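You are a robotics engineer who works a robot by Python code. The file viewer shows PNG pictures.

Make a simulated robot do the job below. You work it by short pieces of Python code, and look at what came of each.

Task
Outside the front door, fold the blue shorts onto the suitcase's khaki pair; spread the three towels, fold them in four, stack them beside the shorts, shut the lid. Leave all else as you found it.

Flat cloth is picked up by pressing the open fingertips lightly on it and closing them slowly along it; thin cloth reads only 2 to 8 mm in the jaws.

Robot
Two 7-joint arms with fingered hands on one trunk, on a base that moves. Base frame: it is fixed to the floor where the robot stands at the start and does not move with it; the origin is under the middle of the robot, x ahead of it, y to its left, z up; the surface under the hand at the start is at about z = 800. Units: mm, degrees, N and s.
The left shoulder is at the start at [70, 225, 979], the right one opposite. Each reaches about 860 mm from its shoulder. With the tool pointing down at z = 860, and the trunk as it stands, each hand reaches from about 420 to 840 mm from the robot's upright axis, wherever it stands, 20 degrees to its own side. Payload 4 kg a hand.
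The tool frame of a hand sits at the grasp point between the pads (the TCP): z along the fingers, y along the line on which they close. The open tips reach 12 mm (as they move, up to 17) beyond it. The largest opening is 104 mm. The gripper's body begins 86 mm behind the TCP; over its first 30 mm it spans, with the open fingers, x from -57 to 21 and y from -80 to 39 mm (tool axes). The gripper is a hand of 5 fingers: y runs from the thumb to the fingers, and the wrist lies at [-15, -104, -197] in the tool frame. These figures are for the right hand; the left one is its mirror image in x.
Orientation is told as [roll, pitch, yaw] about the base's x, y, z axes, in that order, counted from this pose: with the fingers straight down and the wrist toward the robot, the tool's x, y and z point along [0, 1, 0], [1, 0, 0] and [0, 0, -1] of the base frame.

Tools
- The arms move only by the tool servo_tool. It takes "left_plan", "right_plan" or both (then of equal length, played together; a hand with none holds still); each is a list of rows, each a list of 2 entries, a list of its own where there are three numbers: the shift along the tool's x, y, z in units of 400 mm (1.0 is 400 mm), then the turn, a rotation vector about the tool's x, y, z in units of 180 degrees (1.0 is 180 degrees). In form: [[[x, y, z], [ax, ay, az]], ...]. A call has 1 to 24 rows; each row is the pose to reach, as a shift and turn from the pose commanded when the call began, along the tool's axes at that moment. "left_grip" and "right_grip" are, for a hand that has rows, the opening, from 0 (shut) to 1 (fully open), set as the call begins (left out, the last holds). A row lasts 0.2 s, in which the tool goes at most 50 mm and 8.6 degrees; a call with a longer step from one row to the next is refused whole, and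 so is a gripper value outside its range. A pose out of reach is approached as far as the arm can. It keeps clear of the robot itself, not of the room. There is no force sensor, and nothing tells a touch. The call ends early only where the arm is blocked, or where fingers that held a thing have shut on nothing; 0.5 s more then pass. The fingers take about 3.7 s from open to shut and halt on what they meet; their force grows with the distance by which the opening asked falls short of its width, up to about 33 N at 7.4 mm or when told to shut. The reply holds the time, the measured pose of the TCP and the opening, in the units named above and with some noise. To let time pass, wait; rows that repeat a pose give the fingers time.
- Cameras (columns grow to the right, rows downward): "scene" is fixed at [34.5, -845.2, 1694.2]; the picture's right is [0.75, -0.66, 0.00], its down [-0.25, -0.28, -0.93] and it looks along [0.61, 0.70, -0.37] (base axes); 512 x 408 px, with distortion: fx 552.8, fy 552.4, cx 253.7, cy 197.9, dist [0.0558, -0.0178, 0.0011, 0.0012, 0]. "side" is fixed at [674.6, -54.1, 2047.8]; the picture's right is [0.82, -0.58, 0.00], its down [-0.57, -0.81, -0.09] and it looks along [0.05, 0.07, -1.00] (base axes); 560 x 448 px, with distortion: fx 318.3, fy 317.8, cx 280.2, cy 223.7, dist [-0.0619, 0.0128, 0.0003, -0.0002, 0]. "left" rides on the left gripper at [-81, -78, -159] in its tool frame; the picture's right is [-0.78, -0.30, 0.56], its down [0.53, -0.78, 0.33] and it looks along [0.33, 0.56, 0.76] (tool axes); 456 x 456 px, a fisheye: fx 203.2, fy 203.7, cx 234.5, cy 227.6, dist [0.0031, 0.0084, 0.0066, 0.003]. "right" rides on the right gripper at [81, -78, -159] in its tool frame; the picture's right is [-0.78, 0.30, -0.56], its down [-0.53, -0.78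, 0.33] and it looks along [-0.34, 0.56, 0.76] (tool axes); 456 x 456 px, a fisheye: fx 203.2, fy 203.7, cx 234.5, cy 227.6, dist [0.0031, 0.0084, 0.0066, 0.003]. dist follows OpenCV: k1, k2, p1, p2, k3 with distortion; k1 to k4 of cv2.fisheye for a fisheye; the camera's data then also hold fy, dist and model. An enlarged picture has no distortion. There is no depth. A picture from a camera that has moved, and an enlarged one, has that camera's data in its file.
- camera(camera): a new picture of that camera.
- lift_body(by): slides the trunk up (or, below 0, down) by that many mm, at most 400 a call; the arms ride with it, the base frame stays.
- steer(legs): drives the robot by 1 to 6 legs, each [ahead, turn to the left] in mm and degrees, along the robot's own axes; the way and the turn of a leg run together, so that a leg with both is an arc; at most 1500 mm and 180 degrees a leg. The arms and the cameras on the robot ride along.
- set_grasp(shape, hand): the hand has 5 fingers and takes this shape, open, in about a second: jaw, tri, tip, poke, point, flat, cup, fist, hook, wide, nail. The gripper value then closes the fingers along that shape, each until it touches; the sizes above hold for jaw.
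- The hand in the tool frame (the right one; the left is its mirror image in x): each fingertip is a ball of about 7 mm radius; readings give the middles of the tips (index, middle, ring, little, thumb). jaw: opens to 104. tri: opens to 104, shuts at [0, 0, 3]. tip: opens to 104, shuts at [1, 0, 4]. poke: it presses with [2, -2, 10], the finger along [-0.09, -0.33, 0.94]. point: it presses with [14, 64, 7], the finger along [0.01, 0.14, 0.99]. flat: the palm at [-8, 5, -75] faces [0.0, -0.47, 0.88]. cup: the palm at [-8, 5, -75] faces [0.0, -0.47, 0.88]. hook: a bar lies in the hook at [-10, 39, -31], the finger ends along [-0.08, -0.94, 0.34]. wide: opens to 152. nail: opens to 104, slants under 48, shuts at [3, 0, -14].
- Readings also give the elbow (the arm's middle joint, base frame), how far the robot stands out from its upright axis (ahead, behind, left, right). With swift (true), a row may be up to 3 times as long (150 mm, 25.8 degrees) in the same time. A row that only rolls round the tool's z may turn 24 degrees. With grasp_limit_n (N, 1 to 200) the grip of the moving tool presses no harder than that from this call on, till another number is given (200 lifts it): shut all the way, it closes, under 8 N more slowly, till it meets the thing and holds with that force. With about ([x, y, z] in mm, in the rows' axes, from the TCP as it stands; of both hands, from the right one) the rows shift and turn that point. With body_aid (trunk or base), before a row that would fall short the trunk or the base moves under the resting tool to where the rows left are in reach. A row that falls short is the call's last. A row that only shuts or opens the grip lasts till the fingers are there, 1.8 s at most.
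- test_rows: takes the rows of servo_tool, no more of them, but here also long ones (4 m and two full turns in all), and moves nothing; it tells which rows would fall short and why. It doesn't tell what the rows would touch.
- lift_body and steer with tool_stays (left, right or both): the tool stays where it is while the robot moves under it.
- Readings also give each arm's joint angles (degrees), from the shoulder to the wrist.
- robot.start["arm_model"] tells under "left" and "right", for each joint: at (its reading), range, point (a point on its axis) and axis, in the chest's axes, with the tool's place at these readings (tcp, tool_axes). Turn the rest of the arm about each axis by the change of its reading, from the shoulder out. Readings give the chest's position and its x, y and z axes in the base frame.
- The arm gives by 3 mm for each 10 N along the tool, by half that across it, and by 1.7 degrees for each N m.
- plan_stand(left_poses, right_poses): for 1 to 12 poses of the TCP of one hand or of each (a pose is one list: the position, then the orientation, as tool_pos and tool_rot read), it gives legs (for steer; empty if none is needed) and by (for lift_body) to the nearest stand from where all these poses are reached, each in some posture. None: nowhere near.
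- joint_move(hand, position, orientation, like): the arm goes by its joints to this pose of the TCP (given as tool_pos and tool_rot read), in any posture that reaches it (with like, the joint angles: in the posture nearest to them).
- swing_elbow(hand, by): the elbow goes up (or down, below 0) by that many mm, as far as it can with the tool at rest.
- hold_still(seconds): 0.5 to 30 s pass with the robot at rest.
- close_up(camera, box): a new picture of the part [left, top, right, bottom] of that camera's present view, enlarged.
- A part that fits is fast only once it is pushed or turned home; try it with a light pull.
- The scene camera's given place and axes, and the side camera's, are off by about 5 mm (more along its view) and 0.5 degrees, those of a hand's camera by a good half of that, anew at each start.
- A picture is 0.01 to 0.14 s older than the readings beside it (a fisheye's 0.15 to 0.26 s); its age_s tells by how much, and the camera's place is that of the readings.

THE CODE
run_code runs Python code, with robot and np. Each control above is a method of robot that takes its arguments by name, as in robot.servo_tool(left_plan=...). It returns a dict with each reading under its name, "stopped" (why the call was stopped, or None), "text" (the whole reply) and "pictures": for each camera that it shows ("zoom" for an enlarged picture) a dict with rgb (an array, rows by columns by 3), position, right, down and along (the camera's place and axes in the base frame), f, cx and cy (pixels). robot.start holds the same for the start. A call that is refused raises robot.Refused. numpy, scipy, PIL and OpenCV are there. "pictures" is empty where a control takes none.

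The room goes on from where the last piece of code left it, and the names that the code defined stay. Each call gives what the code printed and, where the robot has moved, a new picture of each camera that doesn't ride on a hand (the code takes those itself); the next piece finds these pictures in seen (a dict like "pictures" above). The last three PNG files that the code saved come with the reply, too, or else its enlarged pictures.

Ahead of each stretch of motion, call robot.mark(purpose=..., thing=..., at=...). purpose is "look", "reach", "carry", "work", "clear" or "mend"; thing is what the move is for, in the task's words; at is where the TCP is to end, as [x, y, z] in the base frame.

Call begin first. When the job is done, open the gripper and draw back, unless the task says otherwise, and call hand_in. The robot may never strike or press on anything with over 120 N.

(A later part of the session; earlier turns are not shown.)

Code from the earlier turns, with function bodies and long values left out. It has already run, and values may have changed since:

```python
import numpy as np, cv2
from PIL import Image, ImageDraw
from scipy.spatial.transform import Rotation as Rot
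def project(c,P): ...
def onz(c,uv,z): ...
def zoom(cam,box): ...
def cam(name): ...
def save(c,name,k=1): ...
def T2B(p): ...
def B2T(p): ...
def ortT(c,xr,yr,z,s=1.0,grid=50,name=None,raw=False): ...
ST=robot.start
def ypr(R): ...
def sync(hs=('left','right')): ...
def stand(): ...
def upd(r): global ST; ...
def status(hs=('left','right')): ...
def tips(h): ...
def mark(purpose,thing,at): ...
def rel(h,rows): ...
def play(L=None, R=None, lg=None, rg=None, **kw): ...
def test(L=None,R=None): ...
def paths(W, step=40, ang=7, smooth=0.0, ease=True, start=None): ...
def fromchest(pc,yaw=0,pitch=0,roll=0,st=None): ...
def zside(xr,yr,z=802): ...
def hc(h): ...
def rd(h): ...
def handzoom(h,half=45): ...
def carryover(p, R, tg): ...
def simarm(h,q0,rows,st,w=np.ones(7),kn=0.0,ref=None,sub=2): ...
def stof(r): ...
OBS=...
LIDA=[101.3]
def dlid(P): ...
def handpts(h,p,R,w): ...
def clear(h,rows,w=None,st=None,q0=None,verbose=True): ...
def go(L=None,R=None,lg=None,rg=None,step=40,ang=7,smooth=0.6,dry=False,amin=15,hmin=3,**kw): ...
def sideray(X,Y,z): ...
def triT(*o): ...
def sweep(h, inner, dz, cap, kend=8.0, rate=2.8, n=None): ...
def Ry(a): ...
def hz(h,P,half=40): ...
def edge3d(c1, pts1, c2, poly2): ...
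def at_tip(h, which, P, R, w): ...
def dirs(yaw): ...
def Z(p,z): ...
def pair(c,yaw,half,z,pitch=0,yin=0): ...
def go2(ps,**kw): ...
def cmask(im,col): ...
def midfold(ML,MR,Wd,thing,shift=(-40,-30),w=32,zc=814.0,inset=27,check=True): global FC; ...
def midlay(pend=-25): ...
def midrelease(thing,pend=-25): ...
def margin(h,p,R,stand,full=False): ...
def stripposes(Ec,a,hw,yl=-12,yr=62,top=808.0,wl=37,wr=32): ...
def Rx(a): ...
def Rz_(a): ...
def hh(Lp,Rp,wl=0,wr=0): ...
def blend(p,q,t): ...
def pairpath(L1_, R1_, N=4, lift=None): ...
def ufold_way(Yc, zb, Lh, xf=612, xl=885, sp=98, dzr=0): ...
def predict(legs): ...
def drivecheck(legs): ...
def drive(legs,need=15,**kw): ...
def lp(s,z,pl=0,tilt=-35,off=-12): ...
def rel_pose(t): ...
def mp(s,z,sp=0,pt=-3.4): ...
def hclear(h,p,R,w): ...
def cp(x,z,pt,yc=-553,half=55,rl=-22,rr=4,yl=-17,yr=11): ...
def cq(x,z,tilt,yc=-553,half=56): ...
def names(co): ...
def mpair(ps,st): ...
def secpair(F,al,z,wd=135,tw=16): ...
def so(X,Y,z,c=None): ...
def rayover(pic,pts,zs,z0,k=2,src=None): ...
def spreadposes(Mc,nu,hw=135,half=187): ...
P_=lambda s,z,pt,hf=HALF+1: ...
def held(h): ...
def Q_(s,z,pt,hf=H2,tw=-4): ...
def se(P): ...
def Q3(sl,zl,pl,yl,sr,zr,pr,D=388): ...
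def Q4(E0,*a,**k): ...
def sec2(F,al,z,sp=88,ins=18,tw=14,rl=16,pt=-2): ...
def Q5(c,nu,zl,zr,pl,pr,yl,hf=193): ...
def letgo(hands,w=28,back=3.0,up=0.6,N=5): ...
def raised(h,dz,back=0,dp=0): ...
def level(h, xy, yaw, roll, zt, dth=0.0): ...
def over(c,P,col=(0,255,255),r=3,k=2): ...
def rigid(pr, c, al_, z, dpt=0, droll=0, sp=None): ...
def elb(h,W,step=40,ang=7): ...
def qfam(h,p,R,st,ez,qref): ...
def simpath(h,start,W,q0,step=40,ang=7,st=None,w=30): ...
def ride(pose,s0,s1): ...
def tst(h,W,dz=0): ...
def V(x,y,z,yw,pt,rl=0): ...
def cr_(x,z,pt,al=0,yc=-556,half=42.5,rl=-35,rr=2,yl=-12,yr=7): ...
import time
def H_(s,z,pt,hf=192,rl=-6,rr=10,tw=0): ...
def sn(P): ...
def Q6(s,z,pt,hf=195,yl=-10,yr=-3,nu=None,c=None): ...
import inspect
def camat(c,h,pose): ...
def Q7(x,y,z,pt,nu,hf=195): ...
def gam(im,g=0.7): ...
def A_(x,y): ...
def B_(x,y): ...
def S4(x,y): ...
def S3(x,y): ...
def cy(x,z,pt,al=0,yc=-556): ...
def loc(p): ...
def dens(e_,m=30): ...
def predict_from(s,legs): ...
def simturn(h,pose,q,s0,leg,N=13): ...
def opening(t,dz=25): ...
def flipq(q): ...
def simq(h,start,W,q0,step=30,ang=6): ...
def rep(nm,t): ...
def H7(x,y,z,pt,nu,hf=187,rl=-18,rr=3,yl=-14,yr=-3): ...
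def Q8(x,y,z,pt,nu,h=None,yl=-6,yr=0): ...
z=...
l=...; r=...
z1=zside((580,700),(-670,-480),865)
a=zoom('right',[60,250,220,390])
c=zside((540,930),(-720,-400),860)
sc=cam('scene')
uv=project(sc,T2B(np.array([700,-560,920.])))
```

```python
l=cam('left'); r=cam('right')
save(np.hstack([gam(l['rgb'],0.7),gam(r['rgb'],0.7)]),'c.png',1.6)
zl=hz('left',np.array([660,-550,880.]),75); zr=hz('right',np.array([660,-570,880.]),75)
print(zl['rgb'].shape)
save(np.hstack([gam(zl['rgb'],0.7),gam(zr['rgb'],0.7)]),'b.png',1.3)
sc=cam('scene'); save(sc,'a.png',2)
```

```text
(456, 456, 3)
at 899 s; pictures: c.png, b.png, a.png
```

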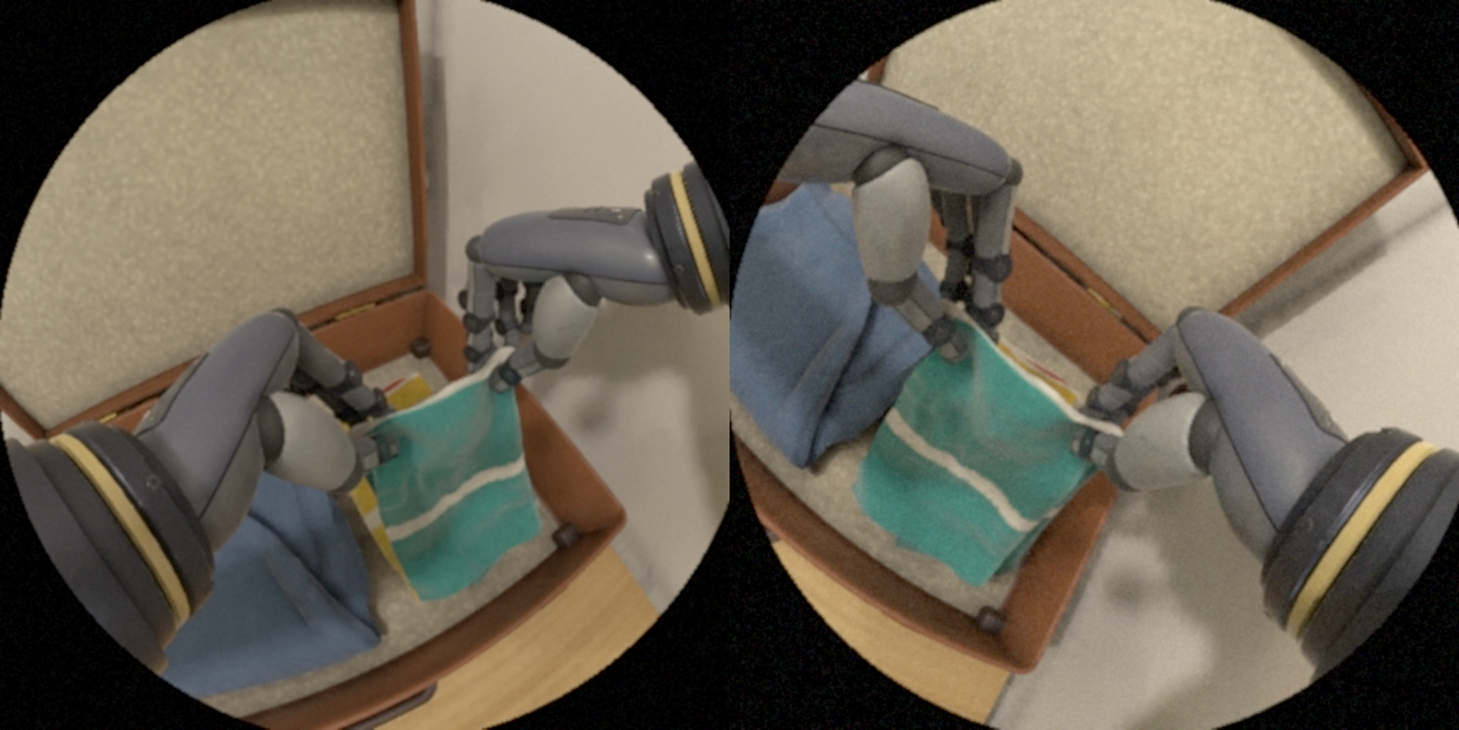

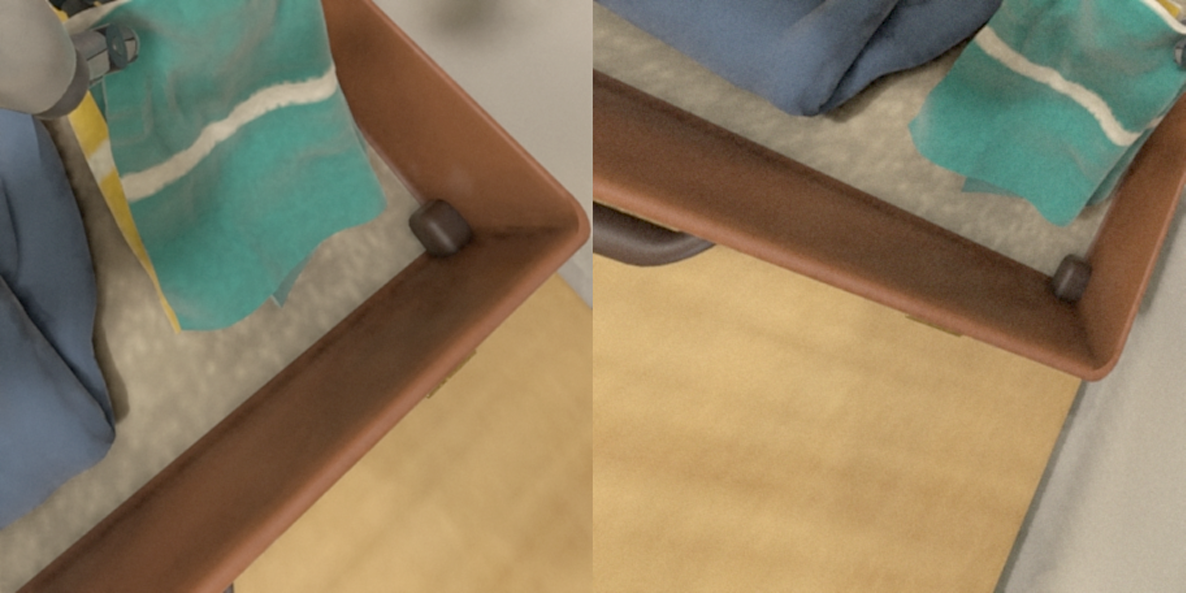

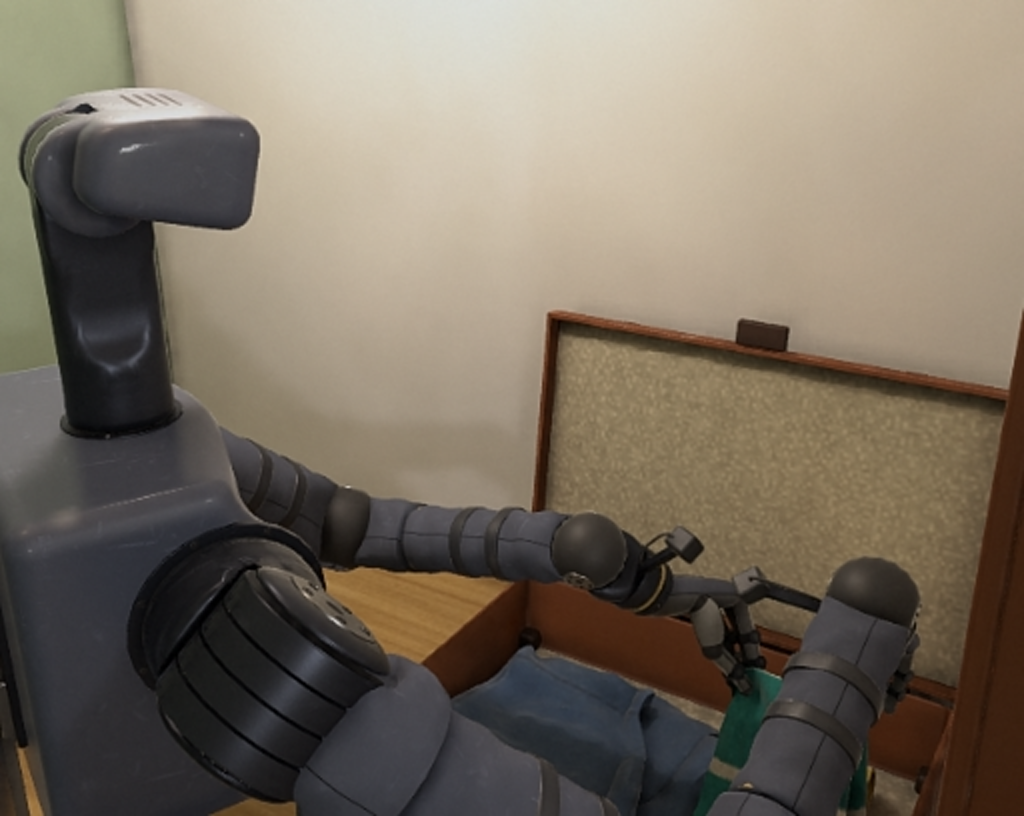

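```python
zl1=hz('left',np.array([670,-500,900.]),42); zl2=hz('left',np.array([612,-550,865.]),38)
zr1=hz('right',np.array([650,-640,880.]),38); zr2=hz('right',np.array([612,-550,865.]),38)
save(np.vstack([np.hstack([gam(zl1['rgb'],0.7),gam(zl2['rgb'],0.7)]),np.hstack([gam(zr1['rgb'],0.7),gam(zr2['rgb'],0.7)])]),'b.png',1.5)
c=zside((590,780),(-690,-480),870); save(gam(c['rgb'],0.8),'a.png',2); print(c['rgb'].shape)
```

```text
(445, 560, 3)
at 899 s; pictures: b.png, a.png
```

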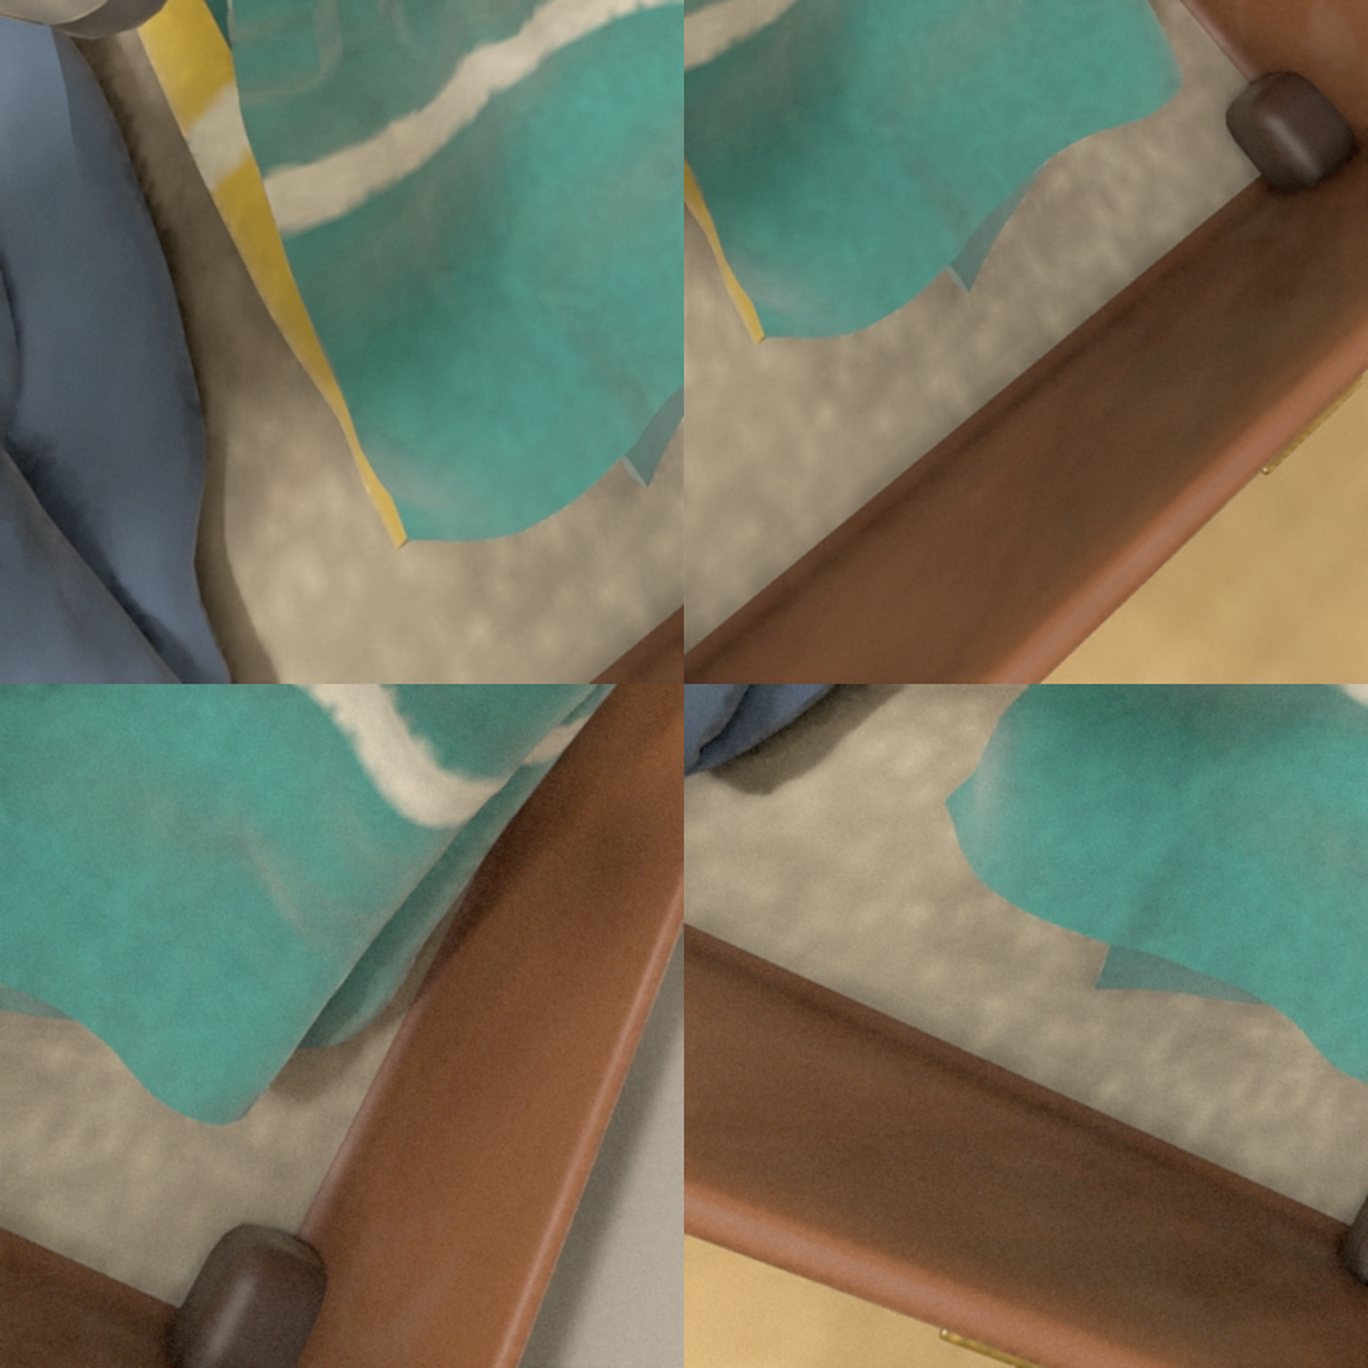

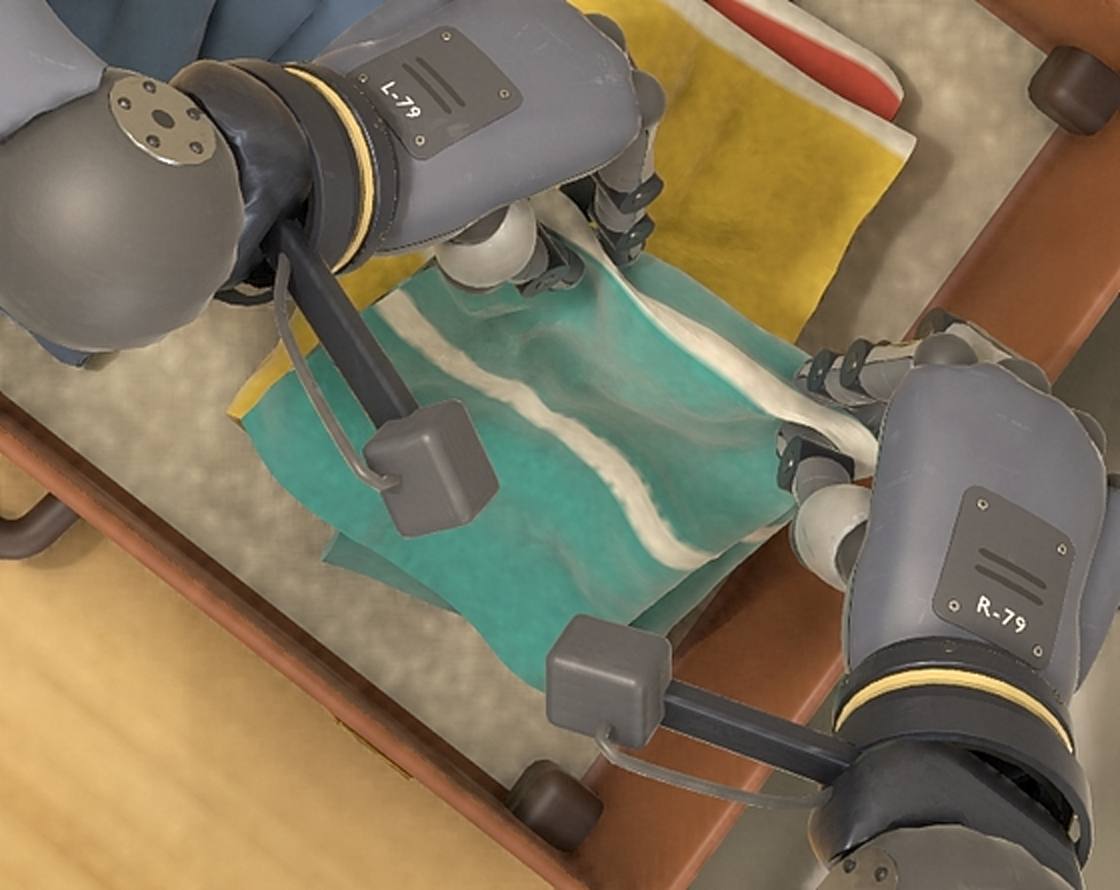

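```python
k=1.5
print('peek',triT((zl2,(286/k,291/k)),(zr2,(413/k,304/k)),(c,(162,280))))
print('TL',triT((zl2,(81/k,338/k)),(zr2,(262/k,119/k)),(c,(121.5,210.5))))
print('TR',triT((zl2,(497/k,85/k)),(zr1,(235/k,436/k))))
for z in (830,845,860):
    print(z,'lowR',B2T(onz(zr1,(330/k,362/k),z)).round(), 'lowR2',B2T(onz(zr1,(410/k,300/k),z)).round())
print('stripe R top',triT((zr1,(470/k,120/k)),(c,(350,279))))
print('stripe R low',triT((zr1,(550/k,60/k)),(c,(385,264))))
```

```text
peek (array([ 603.3, -553.2,  837.1]), array([2.6, 1.9, 1.1]))
TL (array([ 623.4, -496.1,  865.6]), array([2.8, 2.3, 0.9]))
TR (array([ 614.6, -634.6,  851.3]), array([1.2, 1.2]))
830 lowR [ 631. -653.  830.] lowR2 [ 649. -664.  830.]
845 lowR [ 631. -648.  845.] lowR2 [ 649. -659.  845.]
860 lowR [ 632. -643.  860.] lowR2 [ 649. -653.  860.]
stripe R top (array([ 681.1, -631.8,  903.6]), array([2.1, 2.1]))
stripe R low (array([ 705.8, -653.5,  875.8]), array([2.2, 2.2]))
at 899 s; pictures: none, as the robot has not moved
```

```python
def cs(x,z,pt,al,yc,ro,fo=0.5,half=45):
    # both hands on the fold line: yaw al, line rolled by ro (left end up)
    c_=np.array([x,yc,z],float); Lp,Rp=cr_(x,z,pt,al,yc,half=half)
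    ax=dirs(al)[0]
    Ra=Rot.from_rotvec(np.radians(ro)*ax).as_matrix(); Rb=Rot.from_rotvec(np.radians(ro*fo)*ax).as_matrix()
    return tuple((c_+Ra@(p-c_),Rb@R) for p,R in (Lp,Rp))
ps=[cs(724,1014,-3,-1,-558,7),cs(712,1026,-3,-3,-555,13)]
print([ (p[0][0].round(),p[1][0].round()) for p in ps],hh(*ps[-1]))
go2(ps,step=10,ang=3,dry=True)
for P in [cs(768,975,-2,-6,-557,9),cs(795,935,0,-8,-558,5),cs(812,902,2,-9,-558,2),cs(818,886,4,-9,-558,0)]:
    print(hh(*P),margin('left',*P[0],stand()),margin('right',*P[1],stand()),hclear('right',*P[1],30),hclear('left',*P[0],30))
```

```text
[(array([ 725., -513., 1019.]), array([ 723., -603., 1009.])), (array([ 714., -511., 1036.]), array([ 710., -599., 1016.]))] 26
left arm clearance (137, 'cleft', 0) hand (149, 'lid', 0) joint margin 35 j 2 end elbow [648.0, -80.0, 1113.0]
right arm clearance (36, 'bell', 5) hand (64, 'wallR', 5) joint margin 39 j 6 end elbow [312.0, -628.0, 1077.0]
ok 6 rows
24 28.326395420807966 16.68343690931215 {'front': 166, 'back': 123, 'cright': 67, 'wallR': 70, 'lid': 119} {'front': 181, 'back': 106, 'cright': 159, 'wallR': 212, 'lid': 93}
22 26.67455440271114 19.701269507337997 {'front': 175, 'back': 82, 'cright': 36, 'wallR': 76, 'lid': 85} {'front': 197, 'back': 51, 'cright': 144, 'wallR': 210, 'lid': 54}
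19 23.885430863342087 21.894287190272205 {'front': 175, 'back': 50, 'cright': 23, 'wallR': 79, 'lid': 61} {'front': 204, 'back': 15, 'cright': 141, 'wallR': 210, 'lid': 28}
17 21.90020778717766 17.127714535836617 {'front': 177, 'back': 38, 'cright': 20, 'wallR': 81, 'lid': 51} {'front': 206, 'back': 8, 'cright': 141, 'wallR': 210, 'lid': 24}
at 899 s; pictures: scene, side
```

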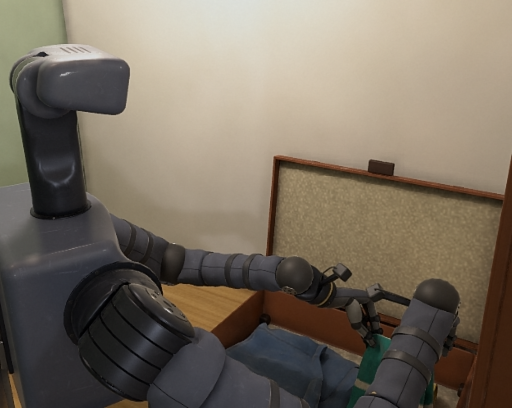

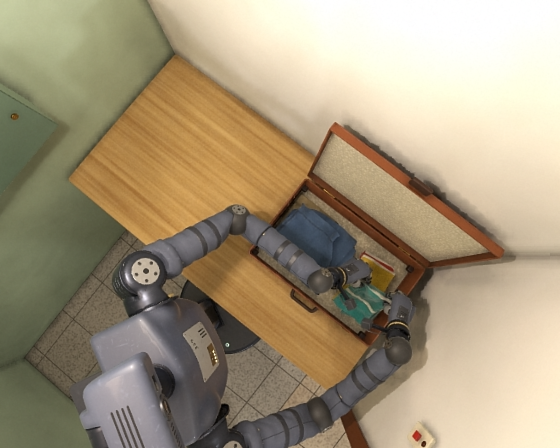

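```python
mark('mend','green towel',ps[-1][0][0])
go2(ps,step=10,ang=3)
def look3(z=860):
    c=zside((560,900),(-700,-420),z)
    ortT(c,(560,900),(-700,-420),z,s=2.4,grid=50,name='a.png')
    zl=hz('left',np.array([660,-540,880.]),70); zr=hz('right',np.array([660,-570,880.]),70)
    save(np.hstack([gam(zl['rgb'],0.7),gam(zr['rgb'],0.7)]),'b.png',1.5)
    return c,zl,zr
c,zl,zr=look3(); print(held('left'),held('right'))
```

```text
left arm clearance (137, 'cleft', 0) hand (149, 'lid', 0) joint margin 35 j 2 end elbow [648.0, -80.0, 1113.0]
right arm clearance (36, 'bell', 5) hand (64, 'wallR', 5) joint margin 39 j 6 end elbow [312.0, -628.0, 1077.0]
(17.5, -13.2) (16.9, -11.0)
at 901 s; pictures: scene, side, a.png, b.png
```

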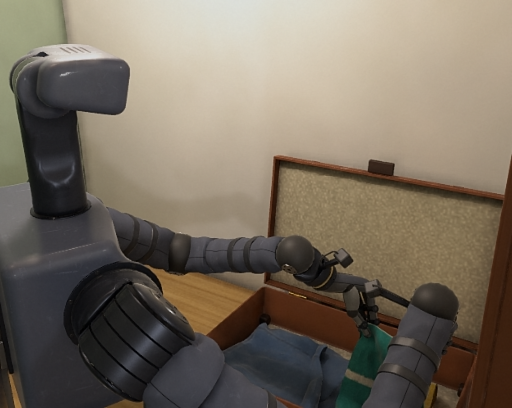

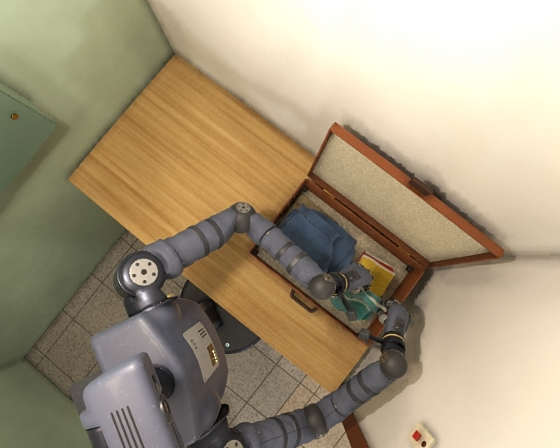

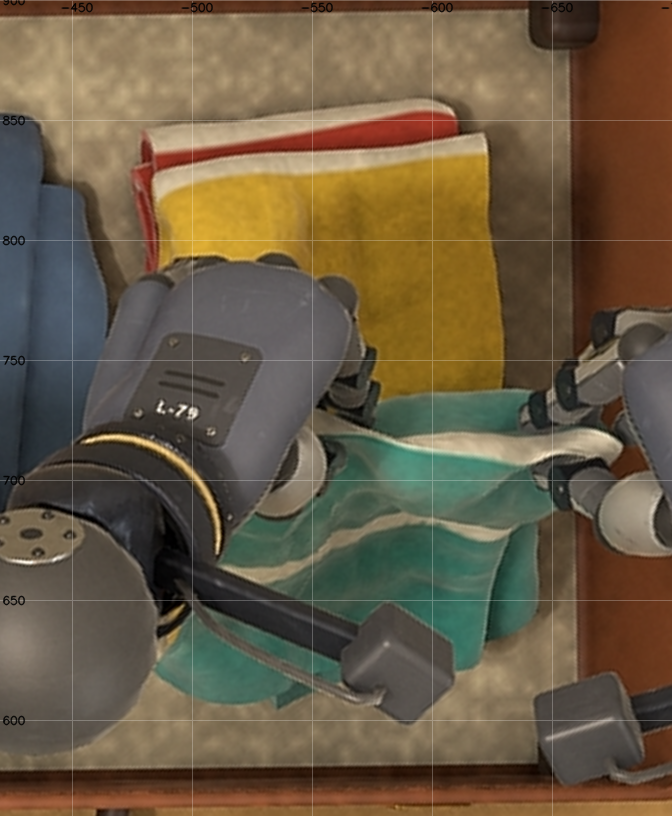

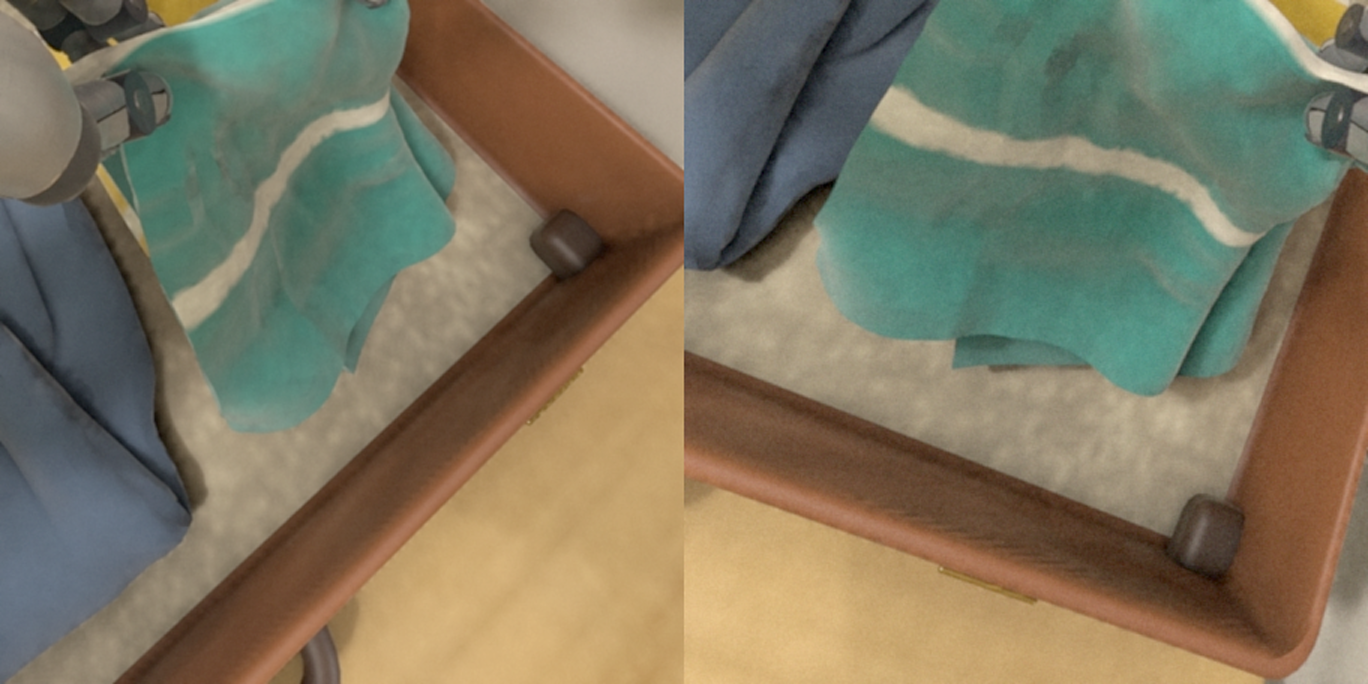

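```python
import os,glob
print([(f,int(time.time()-os.path.getmtime(f))) for f in sorted(glob.glob('*.png'),key=os.path.getmtime)][-25:])
G={k:v for k,v in globals().items() if isinstance(v,dict) and 'rgb' in v}
print({k:v['rgb'].shape[:2] for k,v in G.items()})
zr1=hz('right',np.array([650,-640,865.]),30); zr2=hz('right',np.array([612,-550,855.]),30)
zl1=hz('left',np.array([690,-495,930.]),50); zl2=hz('left',np.array([612,-550,855.]),30)
save(np.vstack([np.hstack([gam(zl1['rgb'],0.6),gam(zl2['rgb'],0.6)]),np.hstack([gam(zr1['rgb'],0.6),gam(zr2['rgb'],0.6)])]),'b.png',1.5)
```

```text
[('z1.png', 32226), ('z2.png', 32226), ('o3.png', 32086), ('c1.png', 32068), ('c2.png', 32068), ('c0.png', 32037), ('o2.png', 31840), ('o1.png', 18334), ('l.png', 7132), ('r.png', 7132), ('Y1.png', 3687), ('Y2.png', 3687), ('c.png', 471), ('a.png', 30), ('b.png', 26)]
{'r': (456, 456), 'Z1': (445, 560), 'Z2': (445, 560), 'L0': (456, 456), 'R0': (456, 456), 'SC0': (408, 512), 'SD0': (448, 560), 'a': (456, 456), 'zc': (456, 456), 'sd': (448, 560), 'sc': (408, 512), 'zl': (456, 456), 'zs': (445, 560), 'c': (445, 560), 's2': (410, 512), 'SH0': (445, 560), 'L': (456, 456), 'now': (448, 560), 'SH1': (445, 560), 'z1': (445, 560), 'z2': (445, 560), 'z3': (445, 560), 'Y1': (445, 560), 'Y2': (445, 560), 'hl': (456, 456), 'cl': (456, 456), 'cr': (456, 456), 'l': (456, 456), 's3': (445, 560), 's_': (448, 560), 'c2': (410, 512), 'c3': (410, 512), 'zr': (456, 456), 'zr2': (456, 456), 'c_': (456, 456), 'sd_': (448, 560), 'lo': (456, 456), 'ro': (456, 456), 'zz': (410, 512), 'z4': (445, 560), 'zg': (445, 560), 'scc': (408, 512), 'sdc': (448, 560), 'sg': (408, 512), 'zl1': (456, 456), 'zl2': (456, 456), 'zr1': (456, 456)}
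at 901 s; pictures: b.png
```

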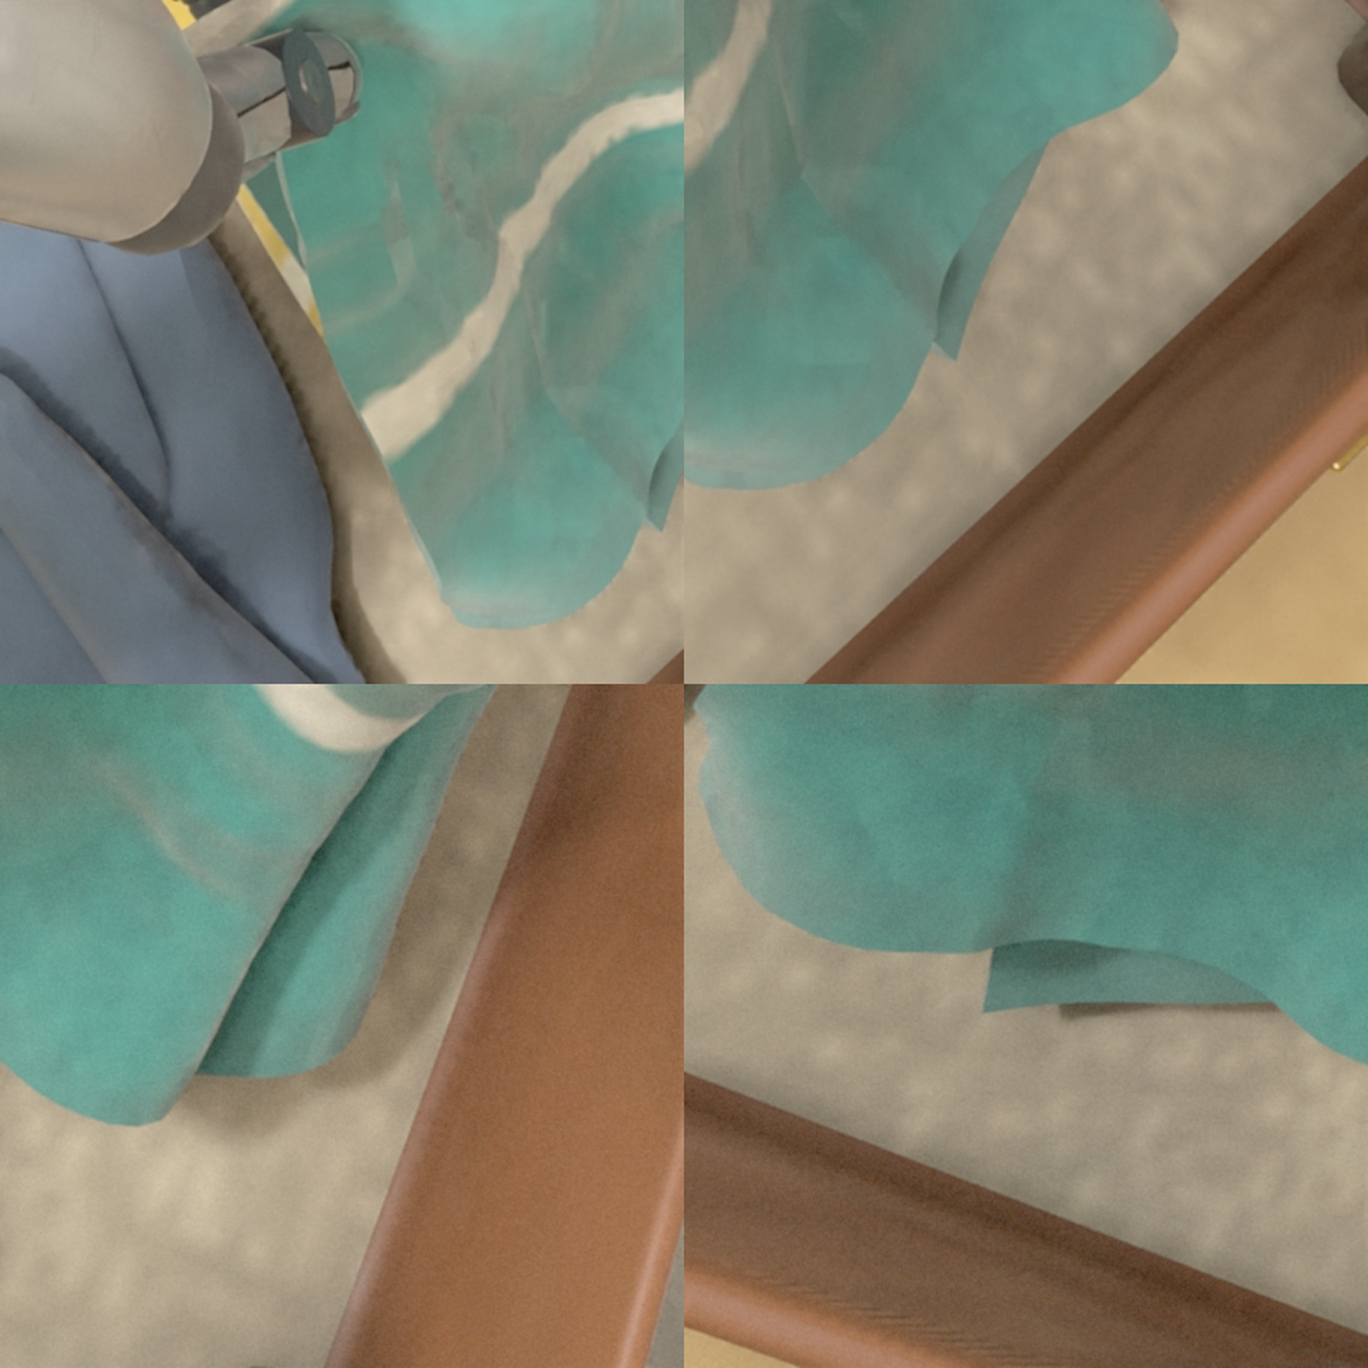

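```python
ks=['zs','z1','z2','z3','z4','zg','s3','now','s_','sd_','sdc','sd','zz','c2','c3','s2','a','zc','L','hl','cl','cr','c_','lo']
T_=[]
for k in ks:
    im=cv2.resize(G[k]['rgb'],(300,250)).copy(); cv2.putText(im,k,(4,18),cv2.FONT_HERSHEY_SIMPLEX,0.6,(255,0,0),2); T_.append(im)
Image.fromarray(np.vstack([np.hstack(T_[i:i+6]) for i in range(0,24,6)])).save('a.png')
```

```text
at 901 s; pictures: a.png
```

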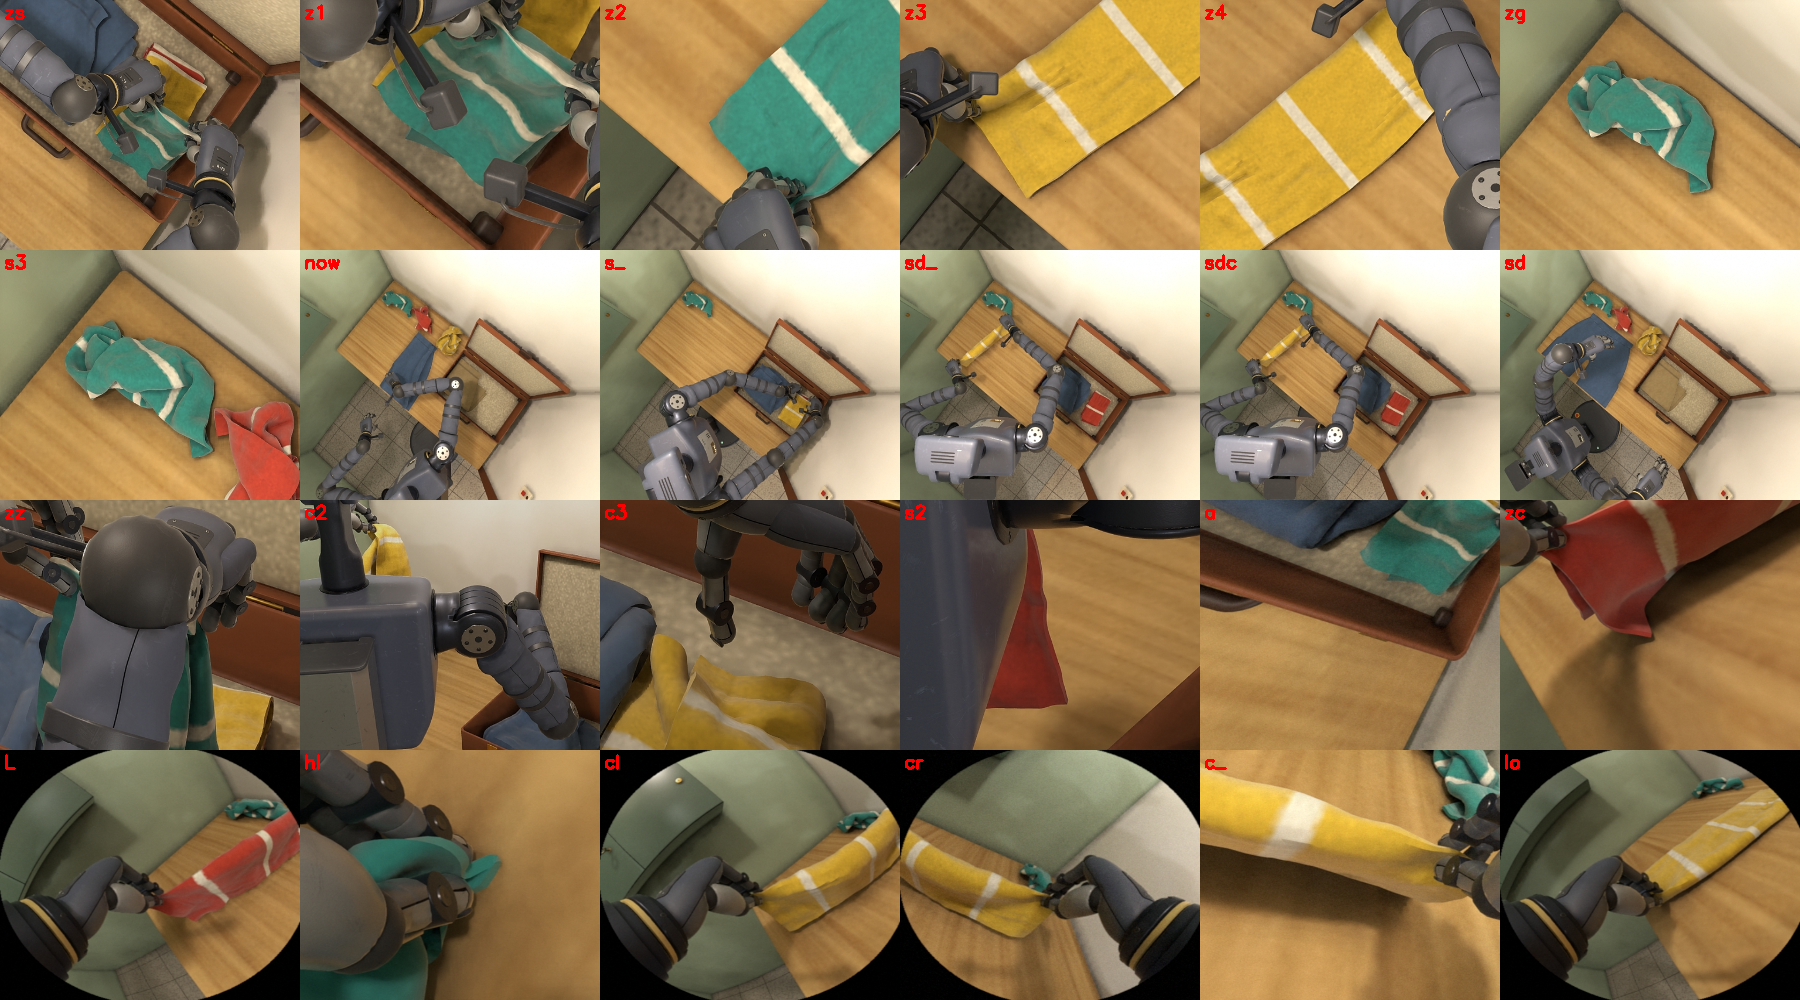

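```python
def cs2(x,z,pt,al,yc,ro,yL,yR,half=45):
    Lp,Rp=cs(x,z,pt,al,yc,ro,half=half)
    return (Lp[0],Rz_(yL-(al-12))@Lp[1]),(Rp[0],Rz_(yR-(al+7))@Rp[1])
ps=[cs2(744,1000,-3,-4,-550,12,-14,4),cs2(770,972,-2,-5,-549,9,-14,3),cs2(795,935,0,-6,-550,5,-13,3),cs2(808,904,2,-6,-551,2,-12,3),cs2(812,890,4,-6,-552,0,-11,3)]
for P in ps: print(P[0][0].round(),P[1][0].round(),hh(*P),hclear('right',*P[1],30),hclear('left',*P[0],30))
mark('carry','green towel',ps[-1][0][0])
go2(ps,step=14,ang=3)
c,zl,zr=look3(875); print(held('left'),held('right'))
```

```text
[ 747. -506. 1009.] [ 741. -594.  991.] 24 {'front': 155, 'back': 153, 'cright': 91, 'wallR': 71, 'lid': 147} {'front': 170, 'back': 146, 'cright': 180, 'wallR': 220, 'lid': 128}
[ 774. -505.  979.] [ 766. -593.  965.] 22 {'front': 167, 'back': 119, 'cright': 69, 'wallR': 76, 'lid': 116} {'front': 181, 'back': 105, 'cright': 167, 'wallR': 221, 'lid': 95}
[ 800. -505.  939.] [ 790. -595.  931.] 18 {'front': 177, 'back': 82, 'cright': 43, 'wallR': 79, 'lid': 84} {'front': 190, 'back': 57, 'cright': 154, 'wallR': 221, 'lid': 61}
[ 813. -506.  906.] [ 803. -596.  902.] 15 {'front': 176, 'back': 53, 'cright': 32, 'wallR': 82, 'lid': 64} {'front': 184, 'back': 29, 'cright': 151, 'wallR': 220, 'lid': 42}
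[ 817. -507.  890.] [ 807. -597.  890.] 12 {'front': 178, 'back': 43, 'cright': 30, 'wallR': 84, 'lid': 56} {'front': 183, 'back': 25, 'cright': 150, 'wallR': 219, 'lid': 39}
left arm clearance (113, 'cleft', 14) hand (33, 'back', 14) joint margin 33 j 2 end elbow [627.0, -83.0, 1086.0]
right arm clearance (40, 'bell', 0) hand (30, 'cright', 14) joint margin 31 j 2 end elbow [413.0, -566.0, 1108.0]
(17.5, -13.2) (17.5, -11.6)
at 904 s; pictures: scene, side, a.png, b.png
```

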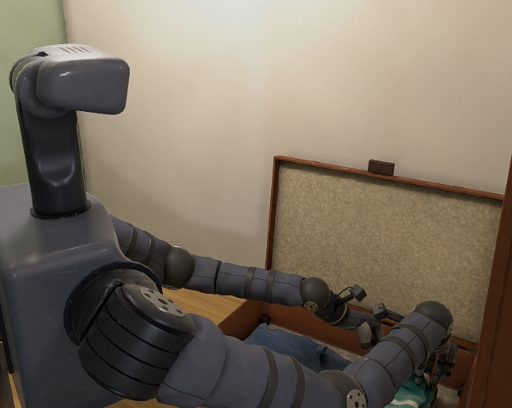

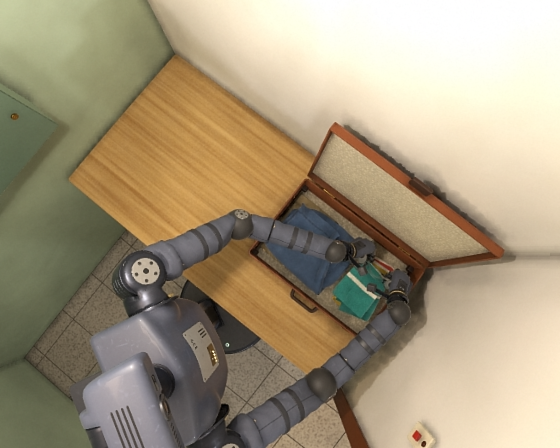

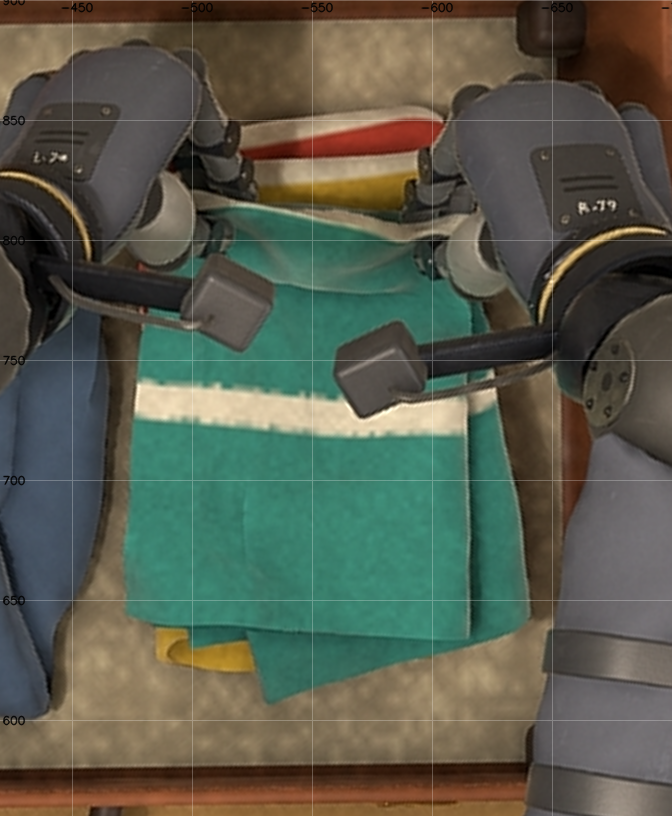

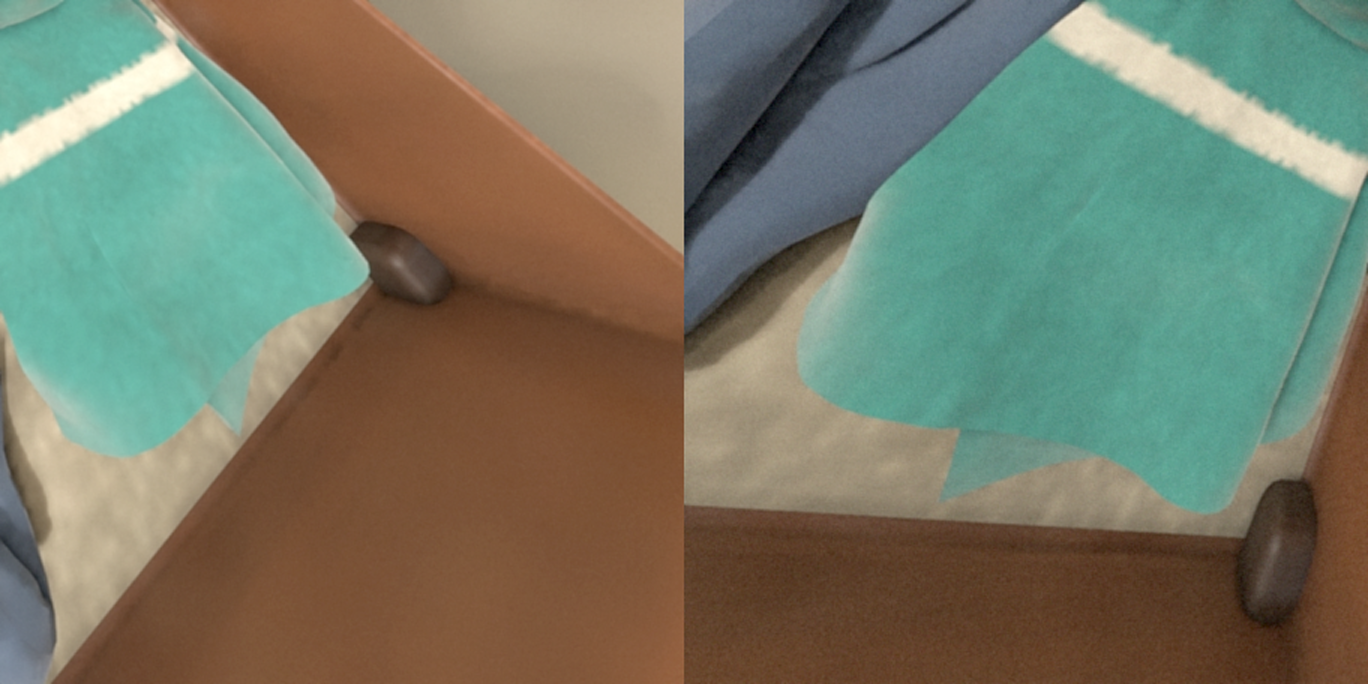

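```python
zr1=hz('right',np.array([730,-600,875.]),55); zl1=hz('left',np.array([740,-520,875.]),70)
cz=zside((600,850),(-660,-460),875)
save(np.hstack([gam(zl1['rgb'],0.8),gam(zr1['rgb'],0.8)]),'b.png',1.5); save(cz,'a.png',2)
print(tips('right').round(),tips('left').round())
print(np.array(ST['right_fingertips']).round(1))
```

```text
[[ 811. -591.  885.]
 [ 813. -605.  886.]
 [ 809. -624.  888.]
 [ 812. -639.  901.]
 [ 795. -596.  889.]] [[ 818. -517.  889.]
 [ 821. -502.  879.]
 [ 820. -485.  874.]
 [ 857. -473.  873.]
 [ 803. -507.  888.]]
[[  5.4   5.    5.6]
 [ -9.3   5.9   4.2]
 [-27.7   0.9   1.4]
 [-42.1   2.  -11.8]
 [  1.5 -11.6   2.7]]
at 906 s; pictures: b.png, a.png
```

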